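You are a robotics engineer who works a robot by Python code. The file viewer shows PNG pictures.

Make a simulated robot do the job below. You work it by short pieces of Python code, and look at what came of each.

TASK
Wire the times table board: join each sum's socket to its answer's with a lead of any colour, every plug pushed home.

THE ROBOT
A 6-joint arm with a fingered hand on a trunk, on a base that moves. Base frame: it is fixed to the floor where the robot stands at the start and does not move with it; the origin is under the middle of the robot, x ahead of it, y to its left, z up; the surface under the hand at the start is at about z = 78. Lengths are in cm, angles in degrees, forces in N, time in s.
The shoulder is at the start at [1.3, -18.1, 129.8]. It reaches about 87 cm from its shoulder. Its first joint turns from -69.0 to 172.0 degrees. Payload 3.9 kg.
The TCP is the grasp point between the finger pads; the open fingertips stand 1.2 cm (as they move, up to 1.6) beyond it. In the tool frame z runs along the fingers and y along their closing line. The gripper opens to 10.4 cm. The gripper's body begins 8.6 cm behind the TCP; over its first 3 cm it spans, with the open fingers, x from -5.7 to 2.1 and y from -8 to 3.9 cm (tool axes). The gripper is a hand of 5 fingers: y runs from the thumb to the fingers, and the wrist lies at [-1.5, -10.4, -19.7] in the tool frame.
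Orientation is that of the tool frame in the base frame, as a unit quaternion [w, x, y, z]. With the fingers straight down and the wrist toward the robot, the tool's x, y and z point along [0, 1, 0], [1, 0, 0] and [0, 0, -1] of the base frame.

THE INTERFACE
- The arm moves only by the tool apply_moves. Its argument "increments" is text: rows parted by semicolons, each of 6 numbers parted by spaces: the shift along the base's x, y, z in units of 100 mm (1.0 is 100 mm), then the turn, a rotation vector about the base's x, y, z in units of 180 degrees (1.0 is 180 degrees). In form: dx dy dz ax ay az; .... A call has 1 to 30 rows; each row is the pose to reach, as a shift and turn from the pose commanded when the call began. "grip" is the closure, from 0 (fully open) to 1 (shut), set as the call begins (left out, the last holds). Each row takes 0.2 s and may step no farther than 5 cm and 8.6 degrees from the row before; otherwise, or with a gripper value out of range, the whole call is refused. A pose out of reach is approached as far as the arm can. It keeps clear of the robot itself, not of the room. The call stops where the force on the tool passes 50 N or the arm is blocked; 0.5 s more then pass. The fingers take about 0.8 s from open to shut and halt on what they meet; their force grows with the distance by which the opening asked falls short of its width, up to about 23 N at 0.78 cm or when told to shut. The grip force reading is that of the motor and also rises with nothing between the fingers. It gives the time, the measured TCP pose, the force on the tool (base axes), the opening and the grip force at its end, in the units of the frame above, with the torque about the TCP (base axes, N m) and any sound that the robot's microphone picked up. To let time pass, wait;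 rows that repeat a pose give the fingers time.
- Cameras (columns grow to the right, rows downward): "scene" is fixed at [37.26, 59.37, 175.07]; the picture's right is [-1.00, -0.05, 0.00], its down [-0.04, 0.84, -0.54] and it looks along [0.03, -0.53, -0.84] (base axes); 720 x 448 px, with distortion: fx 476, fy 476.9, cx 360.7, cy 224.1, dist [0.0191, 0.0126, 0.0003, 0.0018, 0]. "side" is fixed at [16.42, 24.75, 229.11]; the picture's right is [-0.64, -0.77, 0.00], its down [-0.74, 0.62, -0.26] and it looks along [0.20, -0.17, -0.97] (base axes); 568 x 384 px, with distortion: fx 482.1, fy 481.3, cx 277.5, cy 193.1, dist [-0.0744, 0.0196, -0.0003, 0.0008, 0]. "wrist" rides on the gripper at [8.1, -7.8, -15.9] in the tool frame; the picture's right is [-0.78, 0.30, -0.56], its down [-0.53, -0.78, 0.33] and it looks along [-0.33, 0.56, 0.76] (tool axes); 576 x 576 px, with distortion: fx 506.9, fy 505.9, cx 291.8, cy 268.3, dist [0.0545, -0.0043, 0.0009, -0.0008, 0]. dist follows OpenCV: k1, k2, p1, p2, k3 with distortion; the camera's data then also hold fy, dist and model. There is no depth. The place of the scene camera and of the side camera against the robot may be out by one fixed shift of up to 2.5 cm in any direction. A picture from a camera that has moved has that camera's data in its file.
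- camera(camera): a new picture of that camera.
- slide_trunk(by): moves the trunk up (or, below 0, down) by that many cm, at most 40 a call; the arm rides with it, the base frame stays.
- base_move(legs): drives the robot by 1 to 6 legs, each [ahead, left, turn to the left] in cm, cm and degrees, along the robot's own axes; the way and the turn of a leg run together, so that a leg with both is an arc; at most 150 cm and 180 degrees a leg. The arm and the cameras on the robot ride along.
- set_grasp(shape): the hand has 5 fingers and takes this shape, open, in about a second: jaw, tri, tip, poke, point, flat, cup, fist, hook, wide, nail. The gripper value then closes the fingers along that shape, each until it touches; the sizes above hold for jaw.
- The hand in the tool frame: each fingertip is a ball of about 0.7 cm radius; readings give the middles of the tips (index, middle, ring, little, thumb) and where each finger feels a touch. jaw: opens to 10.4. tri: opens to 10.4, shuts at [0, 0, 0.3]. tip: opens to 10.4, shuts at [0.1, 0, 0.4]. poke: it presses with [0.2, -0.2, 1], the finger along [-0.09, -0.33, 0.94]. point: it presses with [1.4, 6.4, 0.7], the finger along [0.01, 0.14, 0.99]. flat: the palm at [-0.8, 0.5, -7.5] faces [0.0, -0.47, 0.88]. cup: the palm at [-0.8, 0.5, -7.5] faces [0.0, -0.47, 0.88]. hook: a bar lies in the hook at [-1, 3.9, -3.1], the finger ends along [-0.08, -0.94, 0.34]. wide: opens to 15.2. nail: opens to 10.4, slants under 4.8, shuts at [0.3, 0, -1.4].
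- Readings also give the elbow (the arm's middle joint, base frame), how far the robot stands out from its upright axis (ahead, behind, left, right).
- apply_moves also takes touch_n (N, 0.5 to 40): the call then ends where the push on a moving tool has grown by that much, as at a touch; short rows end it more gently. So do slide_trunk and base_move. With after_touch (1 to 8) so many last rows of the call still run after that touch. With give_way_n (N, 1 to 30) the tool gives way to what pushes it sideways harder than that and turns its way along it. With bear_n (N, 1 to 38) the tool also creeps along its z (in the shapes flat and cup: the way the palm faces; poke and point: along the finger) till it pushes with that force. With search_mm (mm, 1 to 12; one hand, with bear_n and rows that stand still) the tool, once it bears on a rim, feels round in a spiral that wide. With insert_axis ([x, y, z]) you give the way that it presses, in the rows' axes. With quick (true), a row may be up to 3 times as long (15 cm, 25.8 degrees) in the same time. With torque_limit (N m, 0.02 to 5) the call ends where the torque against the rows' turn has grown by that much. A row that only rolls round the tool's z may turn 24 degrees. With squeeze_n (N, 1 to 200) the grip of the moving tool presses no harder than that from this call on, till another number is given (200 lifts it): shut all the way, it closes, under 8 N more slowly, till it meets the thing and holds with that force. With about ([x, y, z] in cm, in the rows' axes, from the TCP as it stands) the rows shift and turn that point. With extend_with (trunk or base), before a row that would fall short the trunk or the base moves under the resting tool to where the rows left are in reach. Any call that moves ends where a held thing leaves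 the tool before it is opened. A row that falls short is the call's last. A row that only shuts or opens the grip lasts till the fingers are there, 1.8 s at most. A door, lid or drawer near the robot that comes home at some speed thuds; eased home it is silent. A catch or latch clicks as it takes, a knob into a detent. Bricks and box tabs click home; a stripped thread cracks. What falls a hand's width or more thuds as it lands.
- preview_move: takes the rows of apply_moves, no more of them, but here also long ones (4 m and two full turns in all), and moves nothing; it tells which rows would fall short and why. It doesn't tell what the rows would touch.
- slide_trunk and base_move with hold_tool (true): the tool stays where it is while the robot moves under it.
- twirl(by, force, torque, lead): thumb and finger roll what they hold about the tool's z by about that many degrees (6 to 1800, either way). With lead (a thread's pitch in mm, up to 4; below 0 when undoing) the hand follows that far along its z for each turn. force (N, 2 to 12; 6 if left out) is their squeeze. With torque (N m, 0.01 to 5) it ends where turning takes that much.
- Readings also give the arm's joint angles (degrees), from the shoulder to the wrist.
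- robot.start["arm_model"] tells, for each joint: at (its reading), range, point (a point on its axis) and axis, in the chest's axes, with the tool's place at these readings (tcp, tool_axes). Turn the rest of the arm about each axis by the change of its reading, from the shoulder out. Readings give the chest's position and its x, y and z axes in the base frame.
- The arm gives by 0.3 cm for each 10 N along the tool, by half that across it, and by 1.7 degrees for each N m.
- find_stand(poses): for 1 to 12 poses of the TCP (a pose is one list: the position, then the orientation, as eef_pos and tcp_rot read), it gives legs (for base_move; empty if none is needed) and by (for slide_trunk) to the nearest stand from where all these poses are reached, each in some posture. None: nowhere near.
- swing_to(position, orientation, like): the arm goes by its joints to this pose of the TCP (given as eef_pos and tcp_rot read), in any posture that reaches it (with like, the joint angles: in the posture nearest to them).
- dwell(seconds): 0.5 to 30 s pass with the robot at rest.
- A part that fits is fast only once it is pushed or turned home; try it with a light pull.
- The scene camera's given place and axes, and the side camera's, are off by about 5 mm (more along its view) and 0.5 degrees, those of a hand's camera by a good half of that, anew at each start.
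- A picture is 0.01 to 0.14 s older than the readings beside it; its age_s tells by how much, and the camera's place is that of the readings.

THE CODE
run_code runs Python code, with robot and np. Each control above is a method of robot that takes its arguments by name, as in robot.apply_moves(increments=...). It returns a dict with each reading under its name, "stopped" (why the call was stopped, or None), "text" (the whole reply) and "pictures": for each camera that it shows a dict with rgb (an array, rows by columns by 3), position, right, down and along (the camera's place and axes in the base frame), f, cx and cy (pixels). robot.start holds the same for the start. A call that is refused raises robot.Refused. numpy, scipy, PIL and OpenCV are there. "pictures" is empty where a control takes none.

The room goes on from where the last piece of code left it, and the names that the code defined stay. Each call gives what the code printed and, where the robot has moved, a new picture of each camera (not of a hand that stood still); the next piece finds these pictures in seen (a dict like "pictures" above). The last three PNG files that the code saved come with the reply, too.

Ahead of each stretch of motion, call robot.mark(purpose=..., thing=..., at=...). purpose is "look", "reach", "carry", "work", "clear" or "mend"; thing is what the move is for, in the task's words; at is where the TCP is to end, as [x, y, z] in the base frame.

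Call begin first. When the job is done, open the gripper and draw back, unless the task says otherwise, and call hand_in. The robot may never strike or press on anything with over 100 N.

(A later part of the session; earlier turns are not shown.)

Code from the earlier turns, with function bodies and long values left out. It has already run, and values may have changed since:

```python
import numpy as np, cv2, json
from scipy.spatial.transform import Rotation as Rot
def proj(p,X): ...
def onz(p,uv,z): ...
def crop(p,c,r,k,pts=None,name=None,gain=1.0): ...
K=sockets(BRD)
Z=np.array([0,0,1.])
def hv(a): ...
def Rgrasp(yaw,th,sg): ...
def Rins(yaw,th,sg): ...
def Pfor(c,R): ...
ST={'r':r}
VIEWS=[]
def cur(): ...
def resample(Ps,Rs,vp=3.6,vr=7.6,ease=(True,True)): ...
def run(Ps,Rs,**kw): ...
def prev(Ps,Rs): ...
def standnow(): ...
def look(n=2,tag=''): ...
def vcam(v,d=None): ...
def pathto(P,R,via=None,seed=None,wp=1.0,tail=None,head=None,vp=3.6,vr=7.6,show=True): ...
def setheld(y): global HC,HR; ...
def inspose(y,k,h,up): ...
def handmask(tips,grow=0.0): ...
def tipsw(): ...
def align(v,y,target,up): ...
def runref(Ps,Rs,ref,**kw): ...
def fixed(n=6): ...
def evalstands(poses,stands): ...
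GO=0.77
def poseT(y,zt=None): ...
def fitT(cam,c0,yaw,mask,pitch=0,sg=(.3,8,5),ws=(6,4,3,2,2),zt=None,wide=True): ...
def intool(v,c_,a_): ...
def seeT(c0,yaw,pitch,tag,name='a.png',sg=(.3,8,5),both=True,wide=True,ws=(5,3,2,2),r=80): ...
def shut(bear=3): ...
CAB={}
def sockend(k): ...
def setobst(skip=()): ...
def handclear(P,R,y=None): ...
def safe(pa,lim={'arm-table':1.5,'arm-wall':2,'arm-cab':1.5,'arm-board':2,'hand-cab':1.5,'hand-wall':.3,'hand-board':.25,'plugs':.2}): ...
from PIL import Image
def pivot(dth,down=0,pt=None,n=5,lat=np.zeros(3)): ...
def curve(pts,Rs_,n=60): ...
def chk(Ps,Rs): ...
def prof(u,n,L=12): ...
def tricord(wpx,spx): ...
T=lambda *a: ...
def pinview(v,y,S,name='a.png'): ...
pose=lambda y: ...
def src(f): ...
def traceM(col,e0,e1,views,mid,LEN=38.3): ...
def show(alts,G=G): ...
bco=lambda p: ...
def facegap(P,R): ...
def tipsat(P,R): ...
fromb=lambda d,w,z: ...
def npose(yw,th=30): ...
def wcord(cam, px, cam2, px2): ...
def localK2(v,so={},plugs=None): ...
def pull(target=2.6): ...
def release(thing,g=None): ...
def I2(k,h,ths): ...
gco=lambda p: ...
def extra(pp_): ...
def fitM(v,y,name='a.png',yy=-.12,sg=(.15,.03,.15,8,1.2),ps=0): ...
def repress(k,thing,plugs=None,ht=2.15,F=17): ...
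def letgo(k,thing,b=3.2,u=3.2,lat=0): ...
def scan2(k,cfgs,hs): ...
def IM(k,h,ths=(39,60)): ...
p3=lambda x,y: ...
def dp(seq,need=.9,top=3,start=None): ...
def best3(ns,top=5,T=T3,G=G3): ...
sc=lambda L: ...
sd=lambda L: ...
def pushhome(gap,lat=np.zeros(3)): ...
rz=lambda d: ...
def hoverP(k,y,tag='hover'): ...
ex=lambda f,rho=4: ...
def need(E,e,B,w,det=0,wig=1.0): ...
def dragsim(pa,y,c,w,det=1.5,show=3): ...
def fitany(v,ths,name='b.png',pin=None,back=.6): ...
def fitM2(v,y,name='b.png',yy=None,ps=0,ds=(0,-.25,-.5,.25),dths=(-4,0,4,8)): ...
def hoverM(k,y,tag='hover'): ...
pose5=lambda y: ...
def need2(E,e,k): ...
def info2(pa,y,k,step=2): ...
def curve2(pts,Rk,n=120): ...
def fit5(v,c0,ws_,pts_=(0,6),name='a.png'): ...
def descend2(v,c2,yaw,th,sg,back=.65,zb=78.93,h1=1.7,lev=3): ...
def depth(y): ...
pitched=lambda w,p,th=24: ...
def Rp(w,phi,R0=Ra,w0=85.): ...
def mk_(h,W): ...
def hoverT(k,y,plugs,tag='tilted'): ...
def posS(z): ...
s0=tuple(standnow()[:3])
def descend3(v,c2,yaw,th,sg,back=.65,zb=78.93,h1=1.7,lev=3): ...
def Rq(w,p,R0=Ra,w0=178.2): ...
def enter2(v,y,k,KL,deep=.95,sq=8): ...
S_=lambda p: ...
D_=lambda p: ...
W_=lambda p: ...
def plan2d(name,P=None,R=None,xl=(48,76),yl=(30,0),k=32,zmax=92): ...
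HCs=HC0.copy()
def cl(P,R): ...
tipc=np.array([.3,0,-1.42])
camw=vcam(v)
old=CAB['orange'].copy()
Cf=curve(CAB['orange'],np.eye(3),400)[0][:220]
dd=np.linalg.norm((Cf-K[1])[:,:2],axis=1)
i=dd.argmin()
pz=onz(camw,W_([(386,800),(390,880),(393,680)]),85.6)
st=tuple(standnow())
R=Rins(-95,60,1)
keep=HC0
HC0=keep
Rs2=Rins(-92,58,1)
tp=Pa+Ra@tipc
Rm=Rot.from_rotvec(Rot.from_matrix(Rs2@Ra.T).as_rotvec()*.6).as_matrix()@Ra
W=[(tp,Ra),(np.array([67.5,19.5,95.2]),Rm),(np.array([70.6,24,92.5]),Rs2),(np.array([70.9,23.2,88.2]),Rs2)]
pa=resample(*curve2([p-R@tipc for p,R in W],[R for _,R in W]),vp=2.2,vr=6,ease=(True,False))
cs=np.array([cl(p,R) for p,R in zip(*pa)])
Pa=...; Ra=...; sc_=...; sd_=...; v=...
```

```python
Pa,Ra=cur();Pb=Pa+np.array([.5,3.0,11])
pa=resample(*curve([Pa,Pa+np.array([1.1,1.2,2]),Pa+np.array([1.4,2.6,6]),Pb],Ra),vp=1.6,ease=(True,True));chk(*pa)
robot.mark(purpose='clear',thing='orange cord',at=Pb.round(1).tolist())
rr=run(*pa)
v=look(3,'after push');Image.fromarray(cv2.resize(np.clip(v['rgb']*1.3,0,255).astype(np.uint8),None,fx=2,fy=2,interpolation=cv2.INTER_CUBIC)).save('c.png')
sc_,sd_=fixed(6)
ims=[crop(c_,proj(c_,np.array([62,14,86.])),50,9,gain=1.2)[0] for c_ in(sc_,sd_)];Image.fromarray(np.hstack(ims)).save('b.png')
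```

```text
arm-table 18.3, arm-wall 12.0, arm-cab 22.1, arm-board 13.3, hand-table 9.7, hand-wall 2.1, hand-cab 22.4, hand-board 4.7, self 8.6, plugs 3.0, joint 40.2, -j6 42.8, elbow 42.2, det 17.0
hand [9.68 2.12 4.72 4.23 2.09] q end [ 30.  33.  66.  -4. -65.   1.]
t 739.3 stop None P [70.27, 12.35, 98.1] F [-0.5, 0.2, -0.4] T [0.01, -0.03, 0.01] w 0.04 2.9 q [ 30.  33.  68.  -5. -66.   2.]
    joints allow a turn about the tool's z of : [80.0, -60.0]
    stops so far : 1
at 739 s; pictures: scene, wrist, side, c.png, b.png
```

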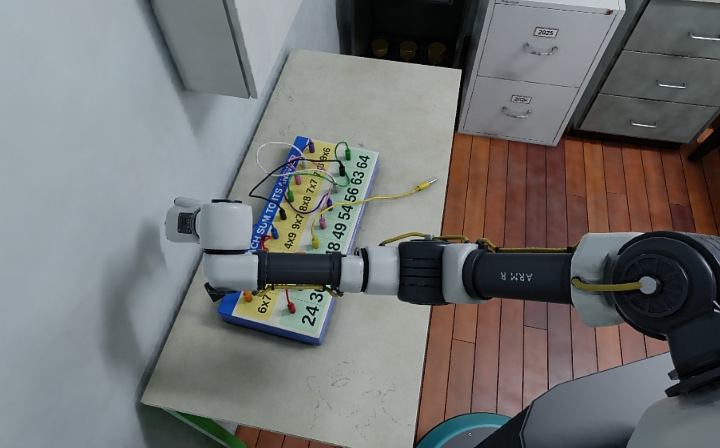

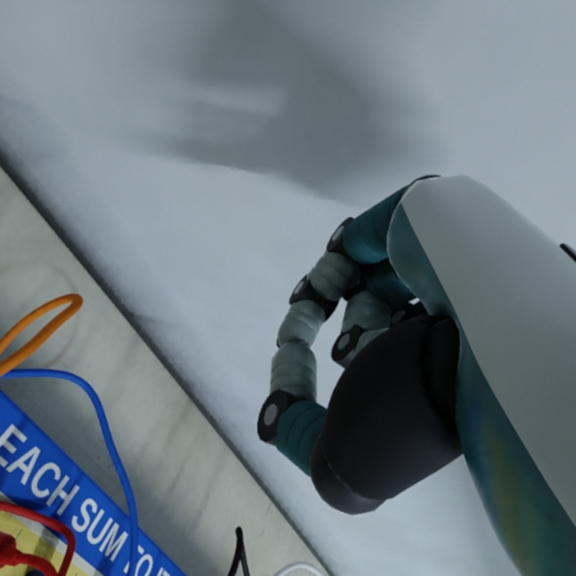

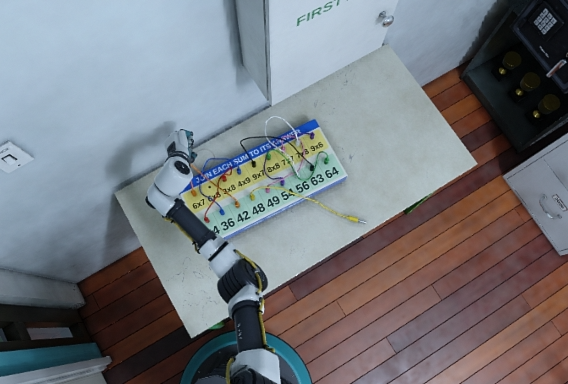

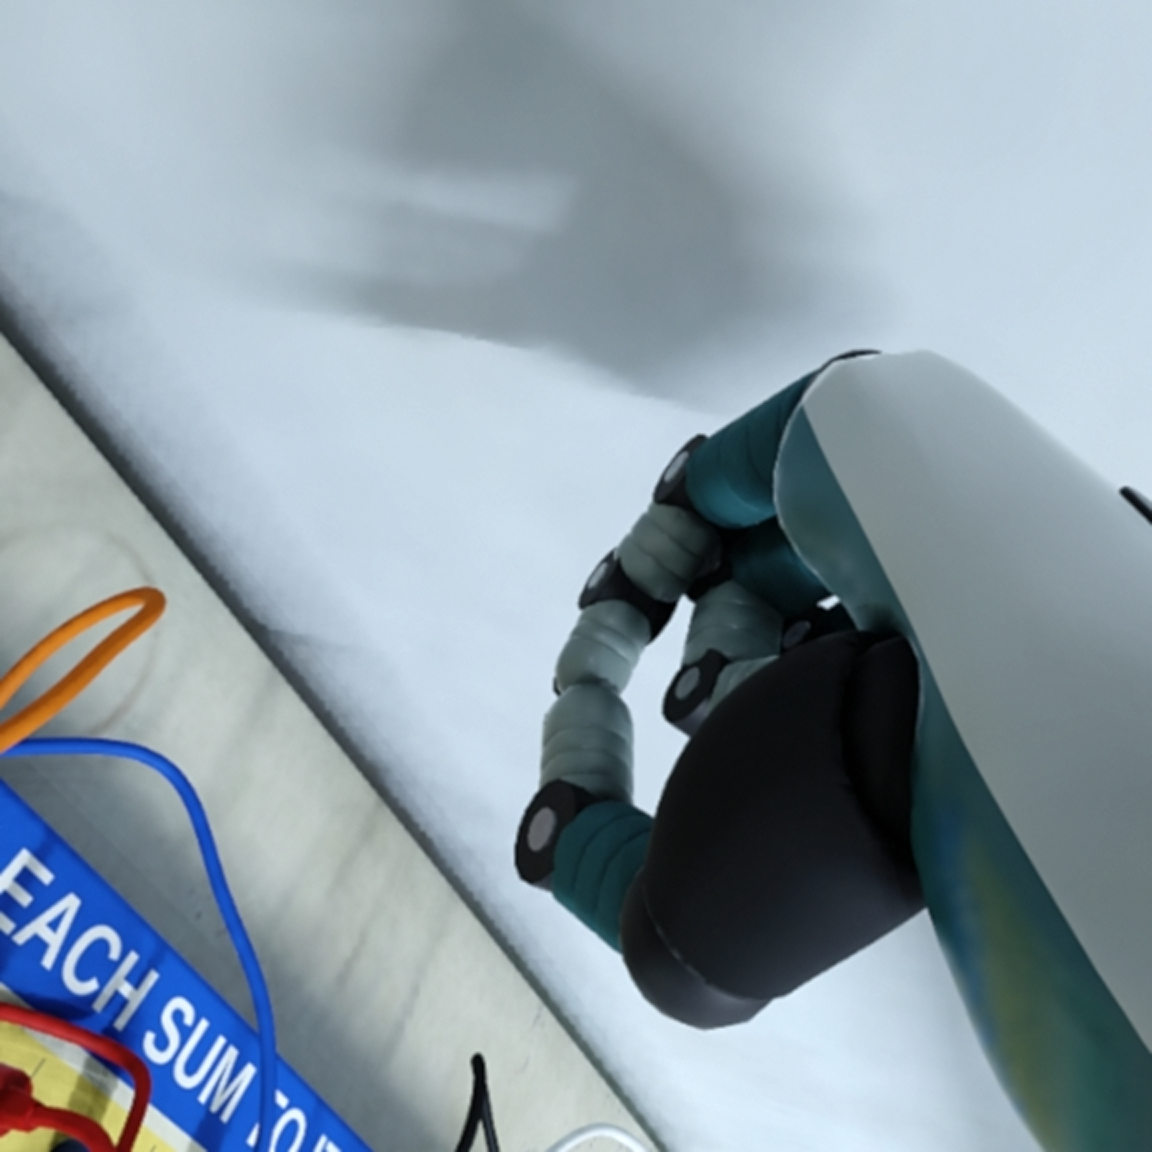

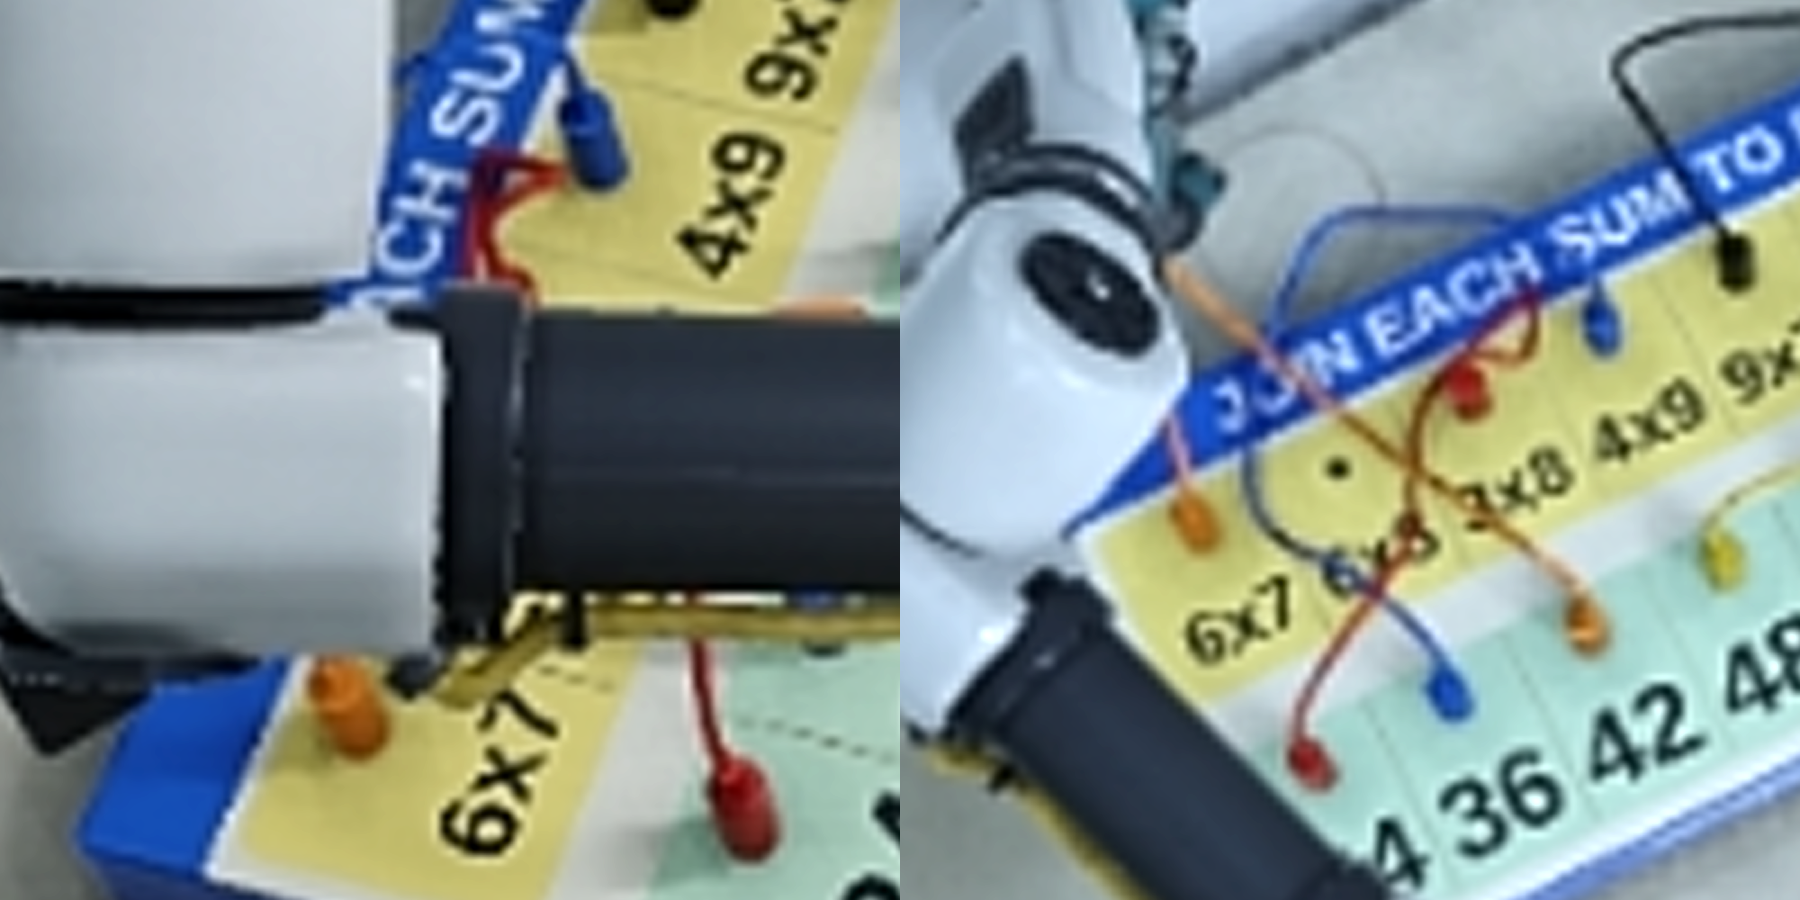

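```python
setobst();cyR=np.array([26.36,-14.27,78.78]);wyR=-146.
R1=Rgrasp(wyR,41,-1);P1=Pfor(np.r_[cyR[:2],78.93]-hv(wyR)*.6+Z*3,R1)
pa=pathto(P1,R1,via=[(54,3,101),(36,-8,94)],tail=Z*2.5,seed=[-37,52,66,7,-60,77],vp=3.6,vr=7);ok=safe(pa)
hcs=np.array([handclear(p,R) for p,R in zip(*pa)]);print(hcs.min(0).round(1))
if ok and hcs[:,4].min()>1:
    robot.mark(purpose='reach',thing='yellow lead (loose plug)',at=P1.round(1).tolist())
    rr=run(*pa,grip=GO)
    c2,a2,yT=seeT(cyR,wyR,0,'yellow R',sg=(.4,8,3))
    sc_,sd_=fixed(6)
    ims=[crop(c_,proj(c_,np.array([62,14,86.])),50,9,gain=1.2)[0] for c_ in(sc_,sd_)];Image.fromarray(np.hstack(ims)).save('b.png')
```

```text
q0 [ 30.  33.  67.  -4. -65.   1.] q1 [-54.  66.  80.  18. -64.  88.]
arm-table 13.5, arm-wall 13.1, arm-cab 21.5, arm-board 13.3, hand-table 5.7, hand-wall 3.2, hand-cab 13.0, hand-board 5.9, self 9.0, plugs 6.6, joint 12.2, -j6 63.6, elbow 66.6, det 8.5
[[70.3, 12.3, 98.1], [64.3, 8.4, 99.7], [58.2, 4.9, 100.7], [52.2, 1.4, 100.3], [46.4, -2.1, 98.7], [40.8, -5.7, 95.7], [35.5, -9.2, 91.9], [30.7, -12.3, 87.6]]
19 rows; preview: every row is in reach
[3.2 4.  6.  8.6 3.7]
t 744.2 stop None P [26.13, -14.7, 80.95] F [-0.2, 0.2, -0.3] T [0.03, 0.0, 0.03] w 2.34 0.1 q [-43.  57.  74.  10. -65.  80.]
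    joints allow a turn about the tool's z of : [60.0, -50.0]
    stops so far : 1
yellow R plug [ 26.36 -14.45  78.78] yaw -146.5 pitch -0.4 (74, 0.3, 56.5) in tool [  1.8    0.1    1.49 139.57  -0.27]
at 744 s; pictures: scene, wrist, side, a.png, b.png
```

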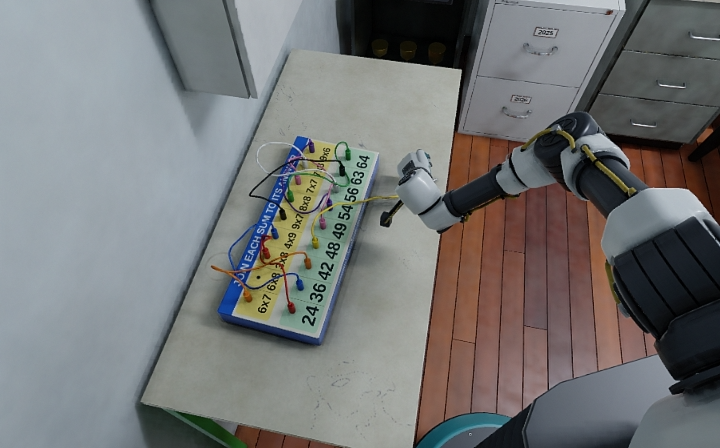

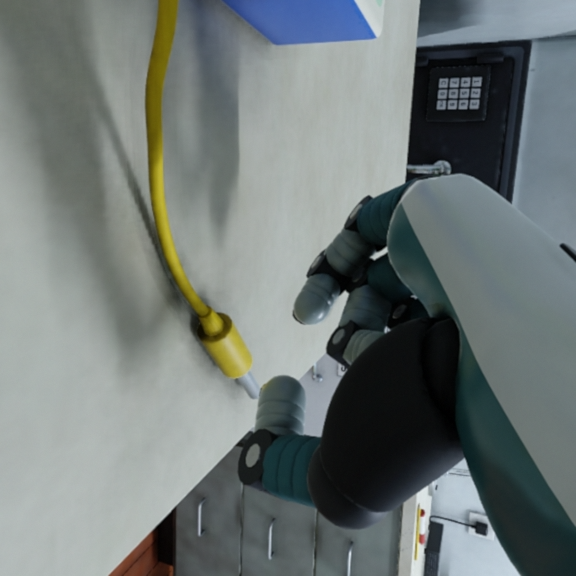

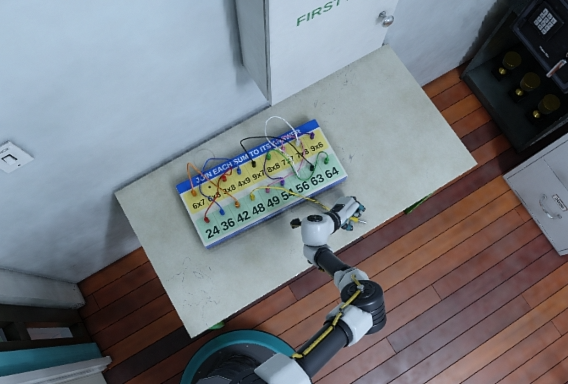

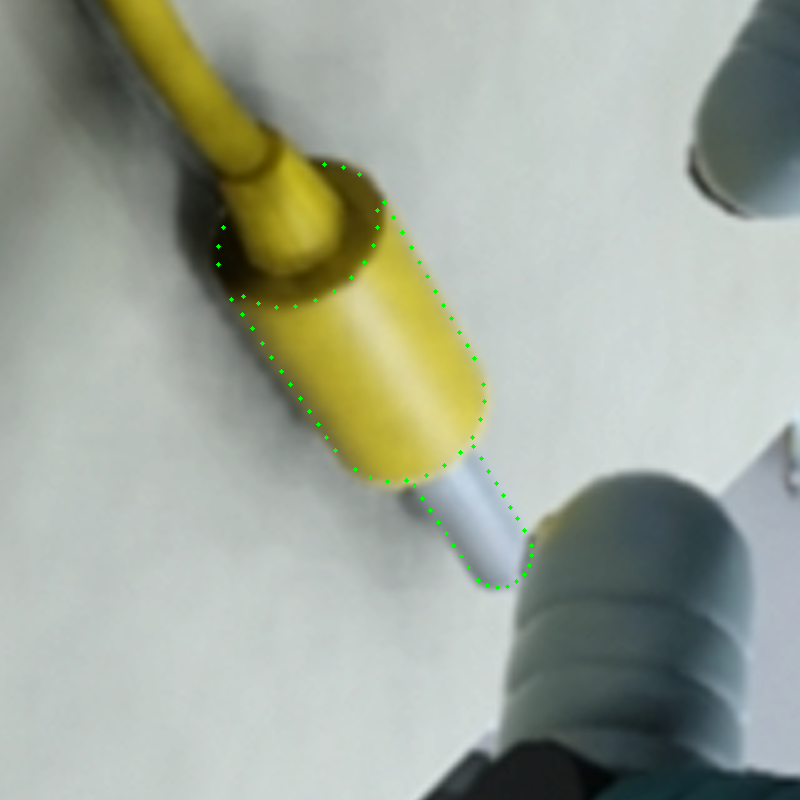

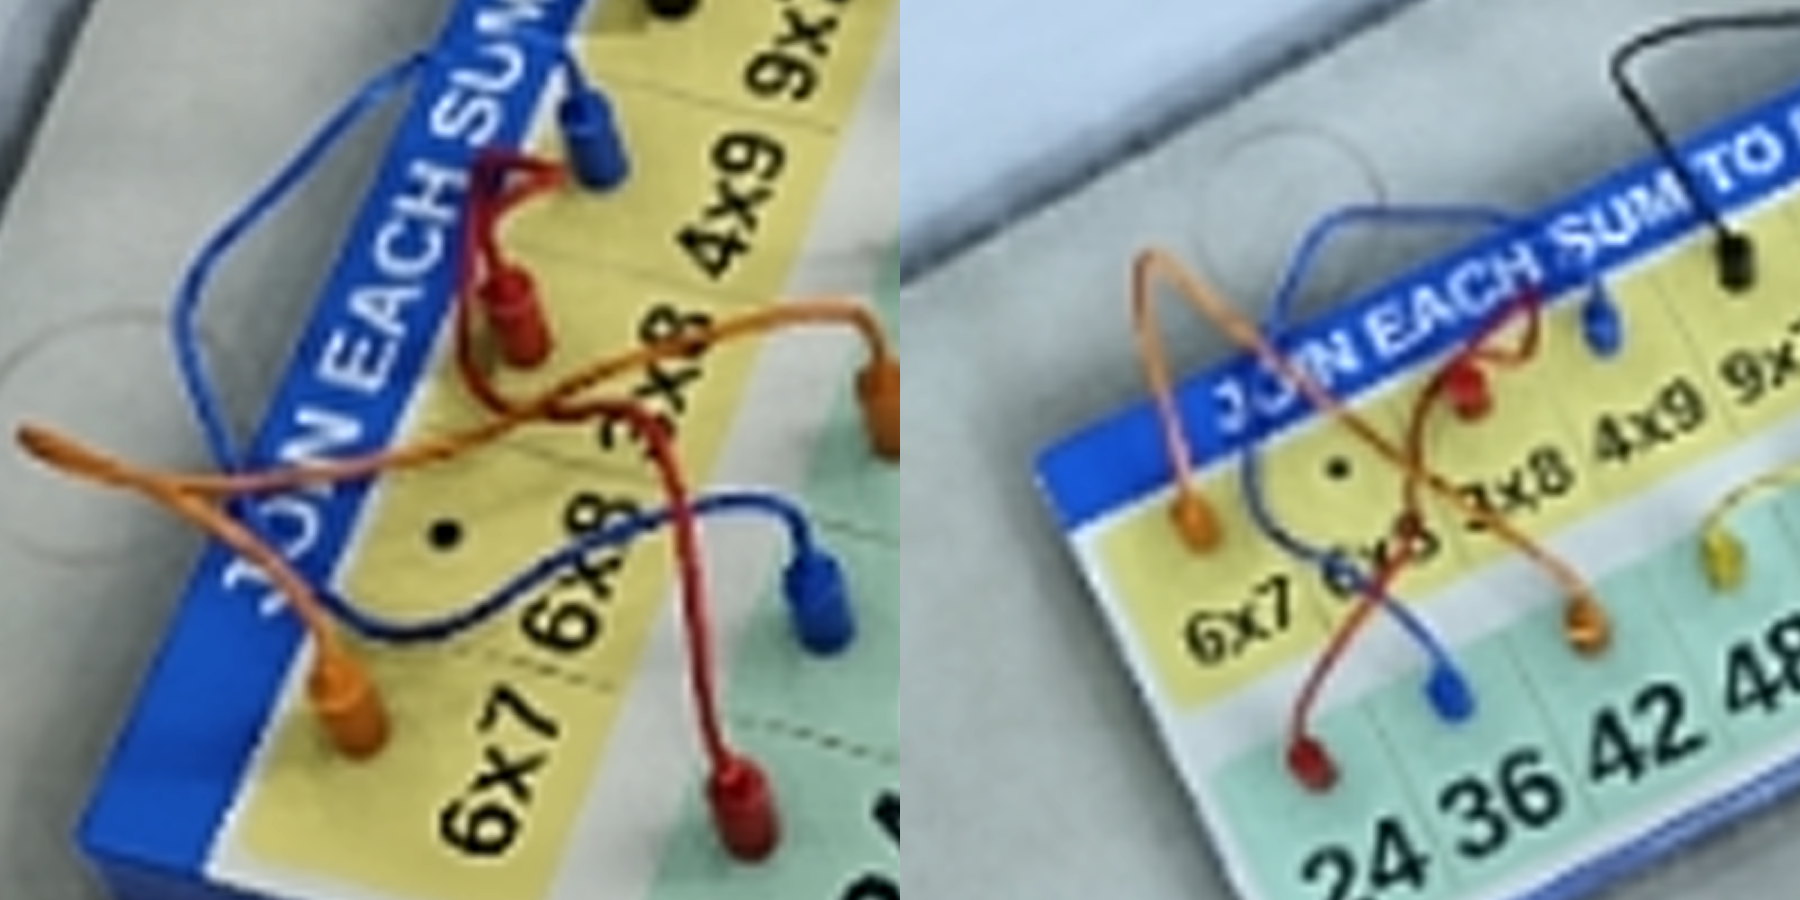

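```python
v=VIEWS[-1]
traceM('orange',sockend(11),sockend(0),[(sc_,S_([(875,335),(835,312),(750,322),(650,355),(560,397),(480,435),(400,462),(300,480),(200,488),(100,470),(25,435),(200,510),(260,565),(305,615)])),(sd_,D_([(1565,575),(1500,520),(1415,470),(1360,430),(1300,375),(1240,325),(1185,275),(1150,253),(1138,300),(1155,380),(1178,460)]))],CAB['orange'][6:-5:6])
Cf=curve(CAB['orange'],np.eye(3),400)[0][:220];dd=np.linalg.norm((Cf-K[1])[:,:2],axis=1);i=dd.argmin();print('nearest %.2f'%dd[i],Cf[i].round(1));print(CAB['orange'][::3].round(1).tolist());setobst()
R=Rgrasp(-146.3,43,-1)
robot.mark(purpose='reach',thing='yellow lead (loose plug)',at=Pfor(np.r_[c2[:2],78.93]-hv(-146.3)*.6,R).round(1).tolist())
rr=descend3(v,c2*.7+cyR*.3,-146.3,43,-1,back=.55)
v=look(2,'yellow down');yT,qq=fitT(vcam(v),c2,-146.3,handmask(v['tips'],.06)[0],0,(.3,5,2));c2,a2=poseT(yT);y0=intool(v,c2,a2);print(yT,qq,y0)
if tipsw()[[0,4],2].max()<79.05 and abs(y0[1])<.6:
    rr=shut(4.5)
    v=look(3,'yellow held');y=fitM2(v,intool(v,c2,a2),'a.png');depth(y);setheld(y)
```

```text
cost 6.248193353164515
nearest 1.38 [62.9 13.3 84.8]
[[52.3, 11.6, 85.8], [52.8, 11.5, 88.1], [54.4, 11.5, 89.0], [57.1, 12.2, 88.2], [59.8, 12.9, 86.8], [62.0, 13.2, 85.3], [64.3, 13.4, 84.2], [66.9, 13.8, 83.7], [69.4, 14.2, 84.7], [71.0, 14.8, 86.8], [71.0, 15.6, 89.4], [69.4, 16.6, 91.2], [66.8, 17.8, 91.3], [64.7, 18.8, 89.9], [64.0, 19.6, 87.6]]
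clear [ 0.1 39.2  4.7 11.4  2.2]
t 747.1 stop stopped in row 12: the force on the tool changed by as much as was asked; the commanded pose now lies on the row's line, as far along as the tool got P [26.09, -14.86, 78.0] F [0.8, -0.3, 2.1] T [0.07, 0.03, 0.02] w 2.35 0.2 q [-32.  48.  62.  -1. -63.  76.]
    touch : [None, None, None, None, [0.65, -1.55, -0.83]]
    joints allow a turn about the tool's z of : [40.0, -90.0]
    stops so far : 1
    stopped in row 12 : the force on the tool changed by as much as was asked; the commanded pose now lies on the row's line, as far along as the tool got
[ 25.97 -14.83  78.03] [[28.04, -15.81, 78.96], [25.9, -12.55, 78.91]]
[  26.48  -14.29 -146.29   -0.22] (50, 0.26, 36.6) [ -0.02  -0.11  -1.02 137.38  -0.03]
t 749.2 stop None P [26.04, -14.91, 77.94] F [-1.2, 0.7, 4.7] T [0.06, -0.05, 0.0] w 0.95 4.6 q [-32.  48.  62.  -2. -63.  76.]
    mean force : [-0.65, 0.95, 4.99]
    touch : [[0.39, 0.68, -1.02], None, None, None, [0.32, -0.83, -1.07]]
    joints allow a turn about the tool's z of : [40.0, -90.0]
    stops so far : 1
[0.26, 1.1, -1.26] [0.17, -1.37, -1.49] [[27.502260384488498, -15.211717421947636, 78.73747173319737], [26.203215207589796, -13.099215347549212, 78.84571504263764]]
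in hand [  0.05  -0.08  -1.08 136.97  -0.66] (41, 0.4, 26.8) tip [-3.13 -0.13  1.89]
   next [([0.01, -1.02, 137.35], 26), ([0.01, -1.02, 137.39], 26), ([-0.06, -0.94, 137.37], 21)]
axis beyond tips 0.10, centre ahead 0.33
at 749 s; pictures: scene, wrist, side, a.png
```

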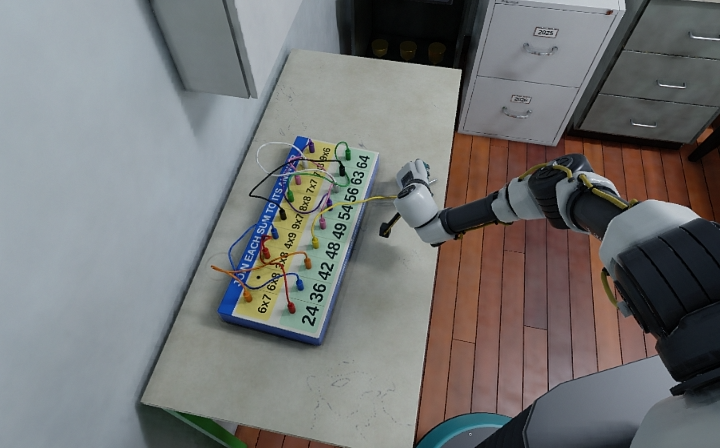

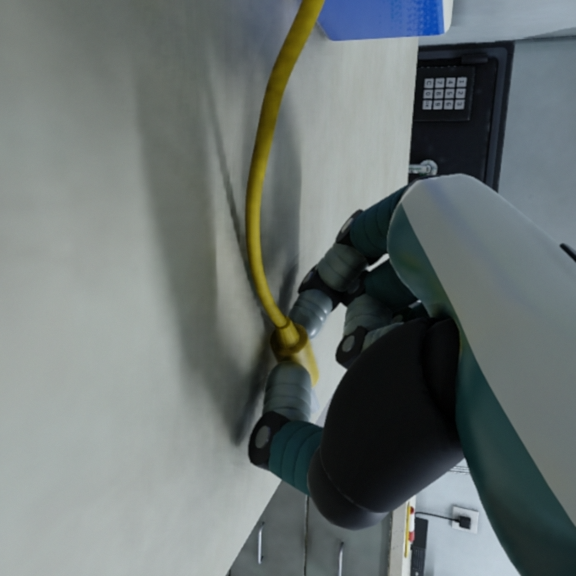

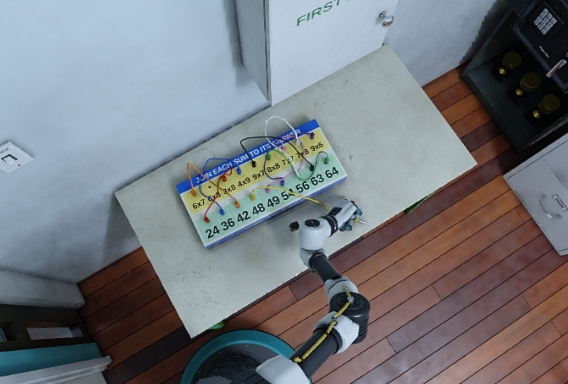

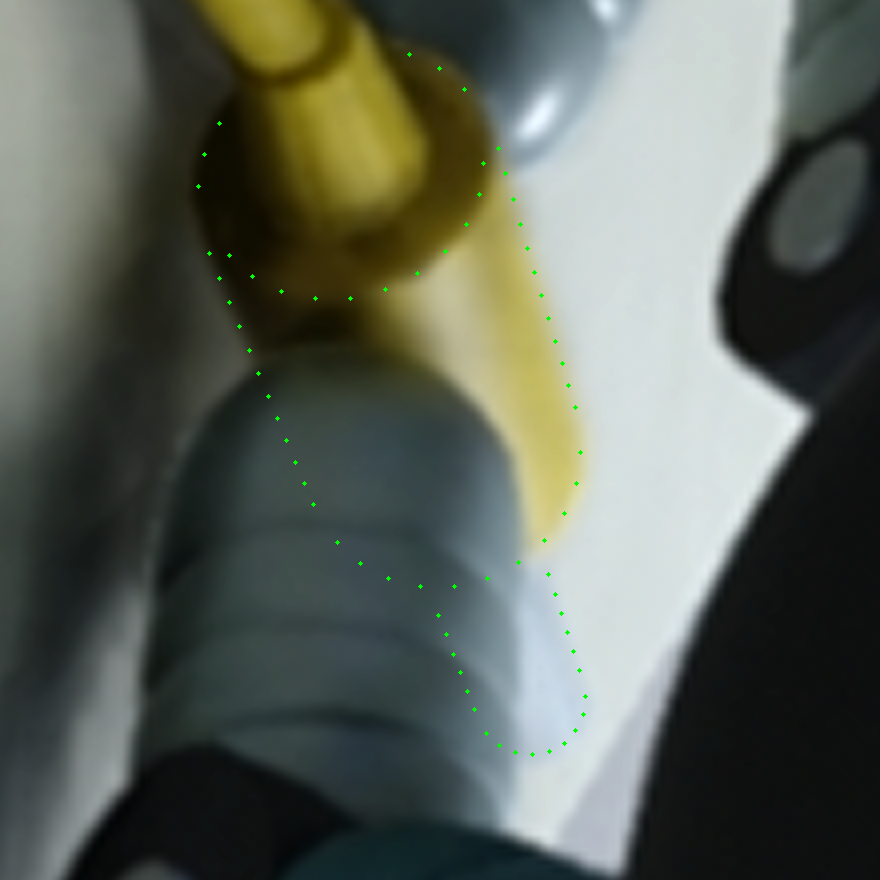

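```python
setobst(skip=('yellow',))
for h in(-48,-52,-56):
    ps=[inspose(y,1,h,u) for u in(.8,-1.0)]
    for th in(62,70):R=Rins(h,th,-1);ps.append((K[1]+Z*1.35-R@np.array([.3,-.1,-1.2]),R))
    s1,q1=evalstands(ps,[s0+(z,) for z in(-10,-8.5,-7)]);print(h,s1.min(0).round(1),q1[1,1].round(),q1[3,1].round(),[handclear(*p)[[2,3]].round(1).tolist() for p in ps])
Ph,Rh=inspose(y,1,-52,3.4+11.2)
pa=pathto(Ph,Rh,head=Z*2+hv(34)*.3,via=[(30,2,93),(43,19,100)],vp=2.4,vr=5.8,seed=[30,20,55,-40,-98,163]);print(safe(pa));info2(pa,y,12)
```

```text
-48 [1.3 1.6 2.1] [ 32.  20.  56. -40. -99. 157.] [  43.   23.   43.  -21. -105.  141.] [[3.6, 2.3], [1.8, 1.0], [0.8, -0.0], [0.8, 0.5]]
-52 [1.2 1.7 1.6] [  35.   20.   51.  -40. -100.  160.] [  46.   23.   38.  -21. -105.  145.] [[3.6, 2.5], [1.8, 1.0], [0.8, 0.2], [0.8, 0.7]]
-56 [1.3 1.4 1. ] [  38.   19.   46.  -40. -102.  164.] [  50.   23.   32.  -21. -104.  149.] [[3.6, 2.7], [1.8, 1.1], [0.8, 0.5], [0.8, 0.9]]
q0 [-34.  50.  66.   2. -65.  76.] q1 [  36.   20.   56.  -41. -105.  156.]
arm-table 7.8, arm-wall 15.2, arm-cab 28.6, arm-board 10.4, hand-table 1.9, hand-wall 12.8, hand-cab 23.3, hand-board 5.0, self 2.9, plugs 5.5, joint 5.8, -j6 64.9, elbow 56.3, det 19.1
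[[26.3, -14.7, 79.9], [27.9, -8.8, 84.3], [29.4, -2.1, 89.2], [32.0, 5.5, 92.8], [35.9, 11.8, 96.1], [41.2, 15.8, 98.6], [48.2, 17.7, 99.8], [56.1, 16.9, 100.2]]
30 rows; preview: every row is in reach
True
[ 26.1 -14.8  78.8] exit [0.84 0.55 0.  ] need 36.5 brg -139 anchor in tool [ 0.54 -0.11 -0.84] tipz 79.5 [ 0.8 39.   4.7 11.2 10.9]
[ 27.  -12.4  81.4] exit [ 0.84  0.54 -0.02] need 33.4 brg -142 anchor in tool [ 0.57 -0.06 -0.82] tipz 82.2 [ 3.3 38.7  5.1 11.1 10.3]
[27.9 -8.7 84.4] exit [ 0.85  0.53 -0.02] need 29.7 brg -147 anchor in tool [ 0.66  0.03 -0.75] tipz 85.2 [ 5.6 38.6  5.9 11.4 11.4]
[28.8 -5.1 87.3] exit [0.85 0.52 0.03] need 26.7 brg -154 anchor in tool [ 0.8   0.07 -0.6 ] tipz 87.8 [ 7.9 38.7  7.5 12.2 12.5]
[29.7 -1.1 89.7] exit [0.84 0.53 0.13] need 24.4 brg -163 anchor in tool [ 0.93  0.06 -0.35] tipz 89.9 [10.  38.7  9.9 13.6 13.6]
[31.   3.1 91.7] exit [0.81 0.53 0.27] need 23.1 brg -174 anchor in tool [ 1.    0.02 -0.02] tipz 91.2 [11.7 38.6 12.8 15.4 14.2]
[32.8  7.2 93.5] exit [0.75 0.51 0.43] need 23.2 brg 173 anchor in tool [ 0.94 -0.04  0.35] tipz 92.4 [13.6 38.3 14.4 17.6 15.7]
[35.1 10.8 95.4] exit [0.66 0.47 0.59] need 24.6 brg 160 anchor in tool [ 0.74 -0.09  0.67] tipz 93.7 [15.6 37.5 14.6 18.4 18.3]
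[37.8 13.7 97.2] exit [0.55 0.42 0.72] need 26.7 brg 147 anchor in tool [ 0.46 -0.1   0.88] tipz 94.8 [17.6 36.2 14.8 17.4 17. ]
[41.4 15.9 98.6] exit [0.43 0.34 0.84] need 29.0 brg 132 anchor in tool [ 0.16 -0.03  0.99] tipz 95.8 [19.4 34.  15.  15.8 13.9]
[45.9 17.3 99.5] exit [0.31 0.27 0.91] need 30.8 brg 114 anchor in tool [-0.12  0.1   0.99] tipz 96.4 [20.7 30.5 15.7 14.2 10.9]
[50.7 17.7 99.9] exit [0.22 0.19 0.96] need 32.0 brg 93 anchor in tool [-0.33  0.26  0.91] tipz 96.5 [21.4 26.1 16.4 13.1  8.8]
[ 55.4  17.  100.2] exit [0.14 0.13 0.98] need 32.4 brg 71 anchor in tool [-0.48  0.41  0.78] tipz 96.7 [21.6 21.1 16.6 13.6  8.2]
[ 59.9  15.5 100.7] exit [0.07 0.06 1.  ] need 32.6 brg 49 anchor in tool [-0.56  0.55  0.62] tipz 97.1 [21.9 16.2 16.9 13.5  8. ]
[ 62.6  14.3 101.2] exit [0.01 0.01 1.  ] need 32.9 brg 37 anchor in tool [-0.58  0.63  0.52] tipz 97.6 [22.3 13.3 17.3 14.4  8.5]
at 749 s; pictures: scene, wrist, side
```

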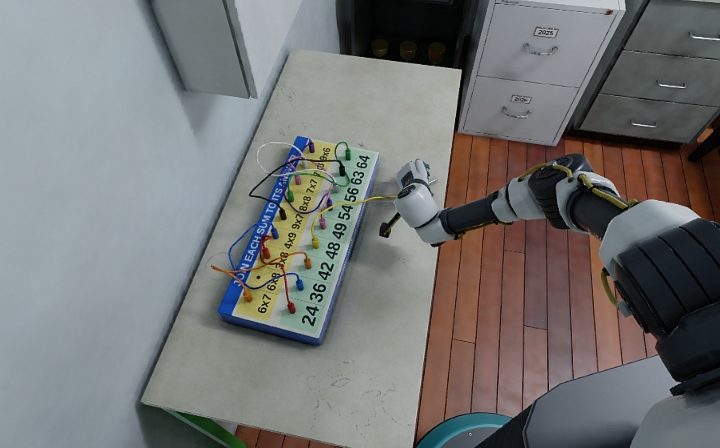

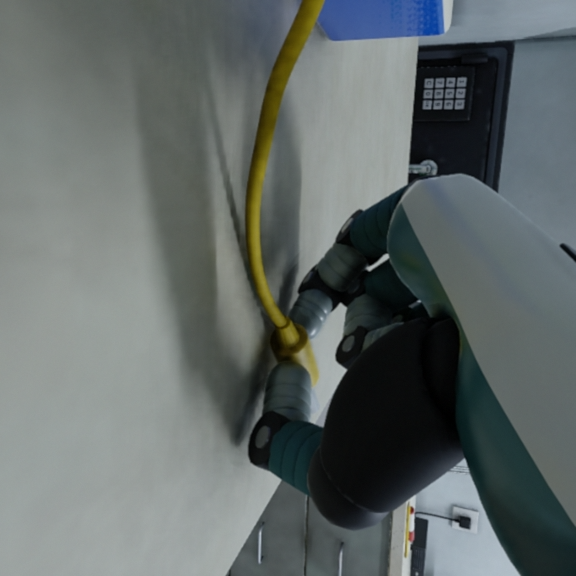

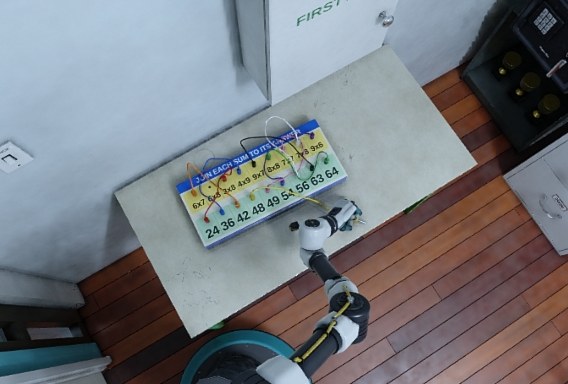

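```python
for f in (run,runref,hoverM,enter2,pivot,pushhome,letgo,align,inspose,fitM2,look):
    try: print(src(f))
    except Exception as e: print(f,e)
print(y, len(pa[0]), cur())
```

```text
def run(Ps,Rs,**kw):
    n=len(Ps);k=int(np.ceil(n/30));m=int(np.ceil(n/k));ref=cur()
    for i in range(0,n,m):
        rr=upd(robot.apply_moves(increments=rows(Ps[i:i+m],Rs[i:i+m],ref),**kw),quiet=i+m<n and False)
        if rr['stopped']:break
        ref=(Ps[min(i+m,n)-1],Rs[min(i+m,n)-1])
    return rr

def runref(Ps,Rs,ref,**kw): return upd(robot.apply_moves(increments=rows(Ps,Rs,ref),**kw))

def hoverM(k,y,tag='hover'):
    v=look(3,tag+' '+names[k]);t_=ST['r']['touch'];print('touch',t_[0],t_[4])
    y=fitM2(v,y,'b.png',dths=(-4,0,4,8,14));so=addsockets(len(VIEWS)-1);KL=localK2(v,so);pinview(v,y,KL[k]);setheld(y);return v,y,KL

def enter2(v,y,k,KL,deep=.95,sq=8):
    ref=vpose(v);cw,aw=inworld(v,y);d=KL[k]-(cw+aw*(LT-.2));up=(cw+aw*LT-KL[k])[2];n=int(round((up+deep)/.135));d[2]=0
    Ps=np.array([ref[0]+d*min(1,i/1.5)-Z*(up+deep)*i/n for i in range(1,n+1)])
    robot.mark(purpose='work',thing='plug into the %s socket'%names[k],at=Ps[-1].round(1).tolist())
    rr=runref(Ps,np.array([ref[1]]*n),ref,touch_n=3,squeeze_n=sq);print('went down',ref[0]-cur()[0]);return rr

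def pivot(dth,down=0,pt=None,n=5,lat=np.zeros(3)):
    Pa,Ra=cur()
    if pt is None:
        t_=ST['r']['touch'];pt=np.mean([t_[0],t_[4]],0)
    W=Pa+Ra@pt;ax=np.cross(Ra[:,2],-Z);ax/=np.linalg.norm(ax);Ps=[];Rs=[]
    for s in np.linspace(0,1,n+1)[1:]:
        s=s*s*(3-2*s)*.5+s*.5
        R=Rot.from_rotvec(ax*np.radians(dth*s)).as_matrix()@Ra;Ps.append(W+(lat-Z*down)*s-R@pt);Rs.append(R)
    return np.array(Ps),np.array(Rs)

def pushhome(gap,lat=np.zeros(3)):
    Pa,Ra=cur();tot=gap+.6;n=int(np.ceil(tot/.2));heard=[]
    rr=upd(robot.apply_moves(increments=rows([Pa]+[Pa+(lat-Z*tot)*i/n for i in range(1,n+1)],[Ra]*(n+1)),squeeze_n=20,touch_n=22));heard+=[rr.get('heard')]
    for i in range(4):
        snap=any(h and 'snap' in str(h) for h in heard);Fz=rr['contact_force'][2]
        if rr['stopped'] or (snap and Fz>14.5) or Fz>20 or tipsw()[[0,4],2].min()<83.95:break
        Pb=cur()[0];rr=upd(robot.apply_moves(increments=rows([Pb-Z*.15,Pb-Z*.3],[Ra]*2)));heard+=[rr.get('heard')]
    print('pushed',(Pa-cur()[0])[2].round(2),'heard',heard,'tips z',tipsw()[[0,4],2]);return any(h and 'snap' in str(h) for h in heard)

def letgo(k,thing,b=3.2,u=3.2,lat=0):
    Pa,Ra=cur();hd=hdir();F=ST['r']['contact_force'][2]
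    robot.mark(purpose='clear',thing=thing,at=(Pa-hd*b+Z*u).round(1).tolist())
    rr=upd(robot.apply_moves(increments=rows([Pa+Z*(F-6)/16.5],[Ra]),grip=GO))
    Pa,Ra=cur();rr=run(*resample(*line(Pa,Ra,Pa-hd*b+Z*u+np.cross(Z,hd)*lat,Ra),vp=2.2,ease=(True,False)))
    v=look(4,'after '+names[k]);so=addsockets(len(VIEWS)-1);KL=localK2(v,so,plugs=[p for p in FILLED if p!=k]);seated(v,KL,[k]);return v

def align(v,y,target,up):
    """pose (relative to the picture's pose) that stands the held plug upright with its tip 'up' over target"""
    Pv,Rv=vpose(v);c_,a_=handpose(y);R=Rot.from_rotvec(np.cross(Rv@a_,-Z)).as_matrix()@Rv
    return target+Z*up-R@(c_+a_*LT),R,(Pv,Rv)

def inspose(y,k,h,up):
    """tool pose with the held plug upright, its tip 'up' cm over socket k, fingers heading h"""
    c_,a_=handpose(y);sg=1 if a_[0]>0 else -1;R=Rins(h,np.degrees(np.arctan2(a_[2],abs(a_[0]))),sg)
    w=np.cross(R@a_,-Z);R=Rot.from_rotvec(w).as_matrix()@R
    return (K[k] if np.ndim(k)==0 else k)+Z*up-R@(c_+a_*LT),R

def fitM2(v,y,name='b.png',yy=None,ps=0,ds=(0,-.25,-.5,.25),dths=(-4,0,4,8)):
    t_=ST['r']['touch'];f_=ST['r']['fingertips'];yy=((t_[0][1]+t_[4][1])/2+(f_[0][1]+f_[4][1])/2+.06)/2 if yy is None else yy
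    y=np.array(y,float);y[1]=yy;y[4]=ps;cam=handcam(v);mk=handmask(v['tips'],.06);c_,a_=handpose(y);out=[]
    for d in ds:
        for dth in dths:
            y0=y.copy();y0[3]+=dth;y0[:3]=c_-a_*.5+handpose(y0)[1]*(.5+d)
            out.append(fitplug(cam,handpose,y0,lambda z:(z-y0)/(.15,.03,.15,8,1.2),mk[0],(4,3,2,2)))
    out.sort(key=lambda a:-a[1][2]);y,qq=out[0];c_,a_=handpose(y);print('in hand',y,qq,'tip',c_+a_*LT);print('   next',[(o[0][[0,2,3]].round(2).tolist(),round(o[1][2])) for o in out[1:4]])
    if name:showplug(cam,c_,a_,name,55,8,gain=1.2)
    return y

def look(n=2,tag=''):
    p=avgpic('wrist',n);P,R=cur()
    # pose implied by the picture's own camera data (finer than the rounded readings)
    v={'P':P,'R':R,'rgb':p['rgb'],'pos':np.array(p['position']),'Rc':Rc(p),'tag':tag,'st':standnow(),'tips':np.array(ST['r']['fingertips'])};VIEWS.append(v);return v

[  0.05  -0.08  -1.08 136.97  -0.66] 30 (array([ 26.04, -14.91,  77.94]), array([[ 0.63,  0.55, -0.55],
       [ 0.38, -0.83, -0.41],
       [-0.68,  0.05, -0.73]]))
at 749 s; pictures: none, as the robot has not moved
```

```python
Ph,Rh=inspose(y,1,-54,3.4+11.2)
pa=pathto(Ph,Rh,head=Z*2+hv(34)*.3,via=[(30,2,93),(43,19,100)],vp=2.4,vr=5.8,seed=[30,20,55,-40,-98,163])
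print(Ph,len(pa[0]))
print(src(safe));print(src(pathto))
```

```text
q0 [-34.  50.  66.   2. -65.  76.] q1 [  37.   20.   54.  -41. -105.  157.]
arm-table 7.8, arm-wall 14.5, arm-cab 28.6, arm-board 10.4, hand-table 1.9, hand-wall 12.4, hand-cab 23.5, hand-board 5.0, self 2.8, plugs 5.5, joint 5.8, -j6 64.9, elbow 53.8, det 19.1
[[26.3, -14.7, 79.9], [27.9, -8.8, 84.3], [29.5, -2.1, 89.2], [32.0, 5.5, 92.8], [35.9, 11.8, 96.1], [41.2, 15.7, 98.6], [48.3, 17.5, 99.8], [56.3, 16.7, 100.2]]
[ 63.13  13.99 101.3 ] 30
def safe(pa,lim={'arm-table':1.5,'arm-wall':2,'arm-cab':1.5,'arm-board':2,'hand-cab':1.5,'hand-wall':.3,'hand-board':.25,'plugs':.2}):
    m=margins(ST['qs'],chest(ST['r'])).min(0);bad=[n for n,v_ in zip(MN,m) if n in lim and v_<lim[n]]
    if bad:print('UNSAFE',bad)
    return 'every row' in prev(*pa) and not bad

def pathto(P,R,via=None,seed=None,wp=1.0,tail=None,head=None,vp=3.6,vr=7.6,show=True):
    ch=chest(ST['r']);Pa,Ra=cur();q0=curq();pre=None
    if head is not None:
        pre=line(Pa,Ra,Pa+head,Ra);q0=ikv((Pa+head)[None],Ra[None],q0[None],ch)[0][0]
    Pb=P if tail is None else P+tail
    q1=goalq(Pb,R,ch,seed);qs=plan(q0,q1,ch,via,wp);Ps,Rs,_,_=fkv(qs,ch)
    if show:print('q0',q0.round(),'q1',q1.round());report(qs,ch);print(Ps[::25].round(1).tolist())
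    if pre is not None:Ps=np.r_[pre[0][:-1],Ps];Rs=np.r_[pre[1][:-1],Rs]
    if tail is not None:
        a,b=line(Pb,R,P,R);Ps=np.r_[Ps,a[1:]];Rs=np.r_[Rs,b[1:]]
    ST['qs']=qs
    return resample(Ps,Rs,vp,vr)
at 749 s; pictures: none, as the robot has not moved
```

```python
if safe(pa):
    robot.mark(purpose='carry',thing='yellow plug to the 6x8 socket',at=Ph.round(1).tolist())
    rr=run(*pa,squeeze_n=8)
    v=look(3,'yellow2 carried');y=fitM2(v,y,'b.png',dths=(-8,-4,0,4,8,14,22));print(ST['r']['touch'])
```

```text
30 rows; preview: every row is in reach
t 756.3 stop None P [63.15, 14.09, 101.19] F [0.1, 0.4, 0.1] T [-0.04, 0.01, -0.01] w 0.91 3.9 q [  36.   20.   56.  -41. -107.  156.]
    touch : [[0.28, 0.57, -1.37], None, None, None, [0.29, -0.76, -1.31]]
    joints allow a turn about the tool's z of : [20.0, -320.0]
    stops so far : 1
in hand [  0.08  -0.1   -1.04 141.41   0.33] (38, 0.43, 28.9) tip [-3.32 -0.08  1.67]
   next [([0.08, -1.04, 141.34], 28), ([0.08, -1.04, 141.4], 28), ([0.06, -1.01, 141.34], 26)]
[[0.28, 0.57, -1.37], None, None, None, [0.29, -0.76, -1.31]]
at 756 s; pictures: scene, wrist, side, b.png
```

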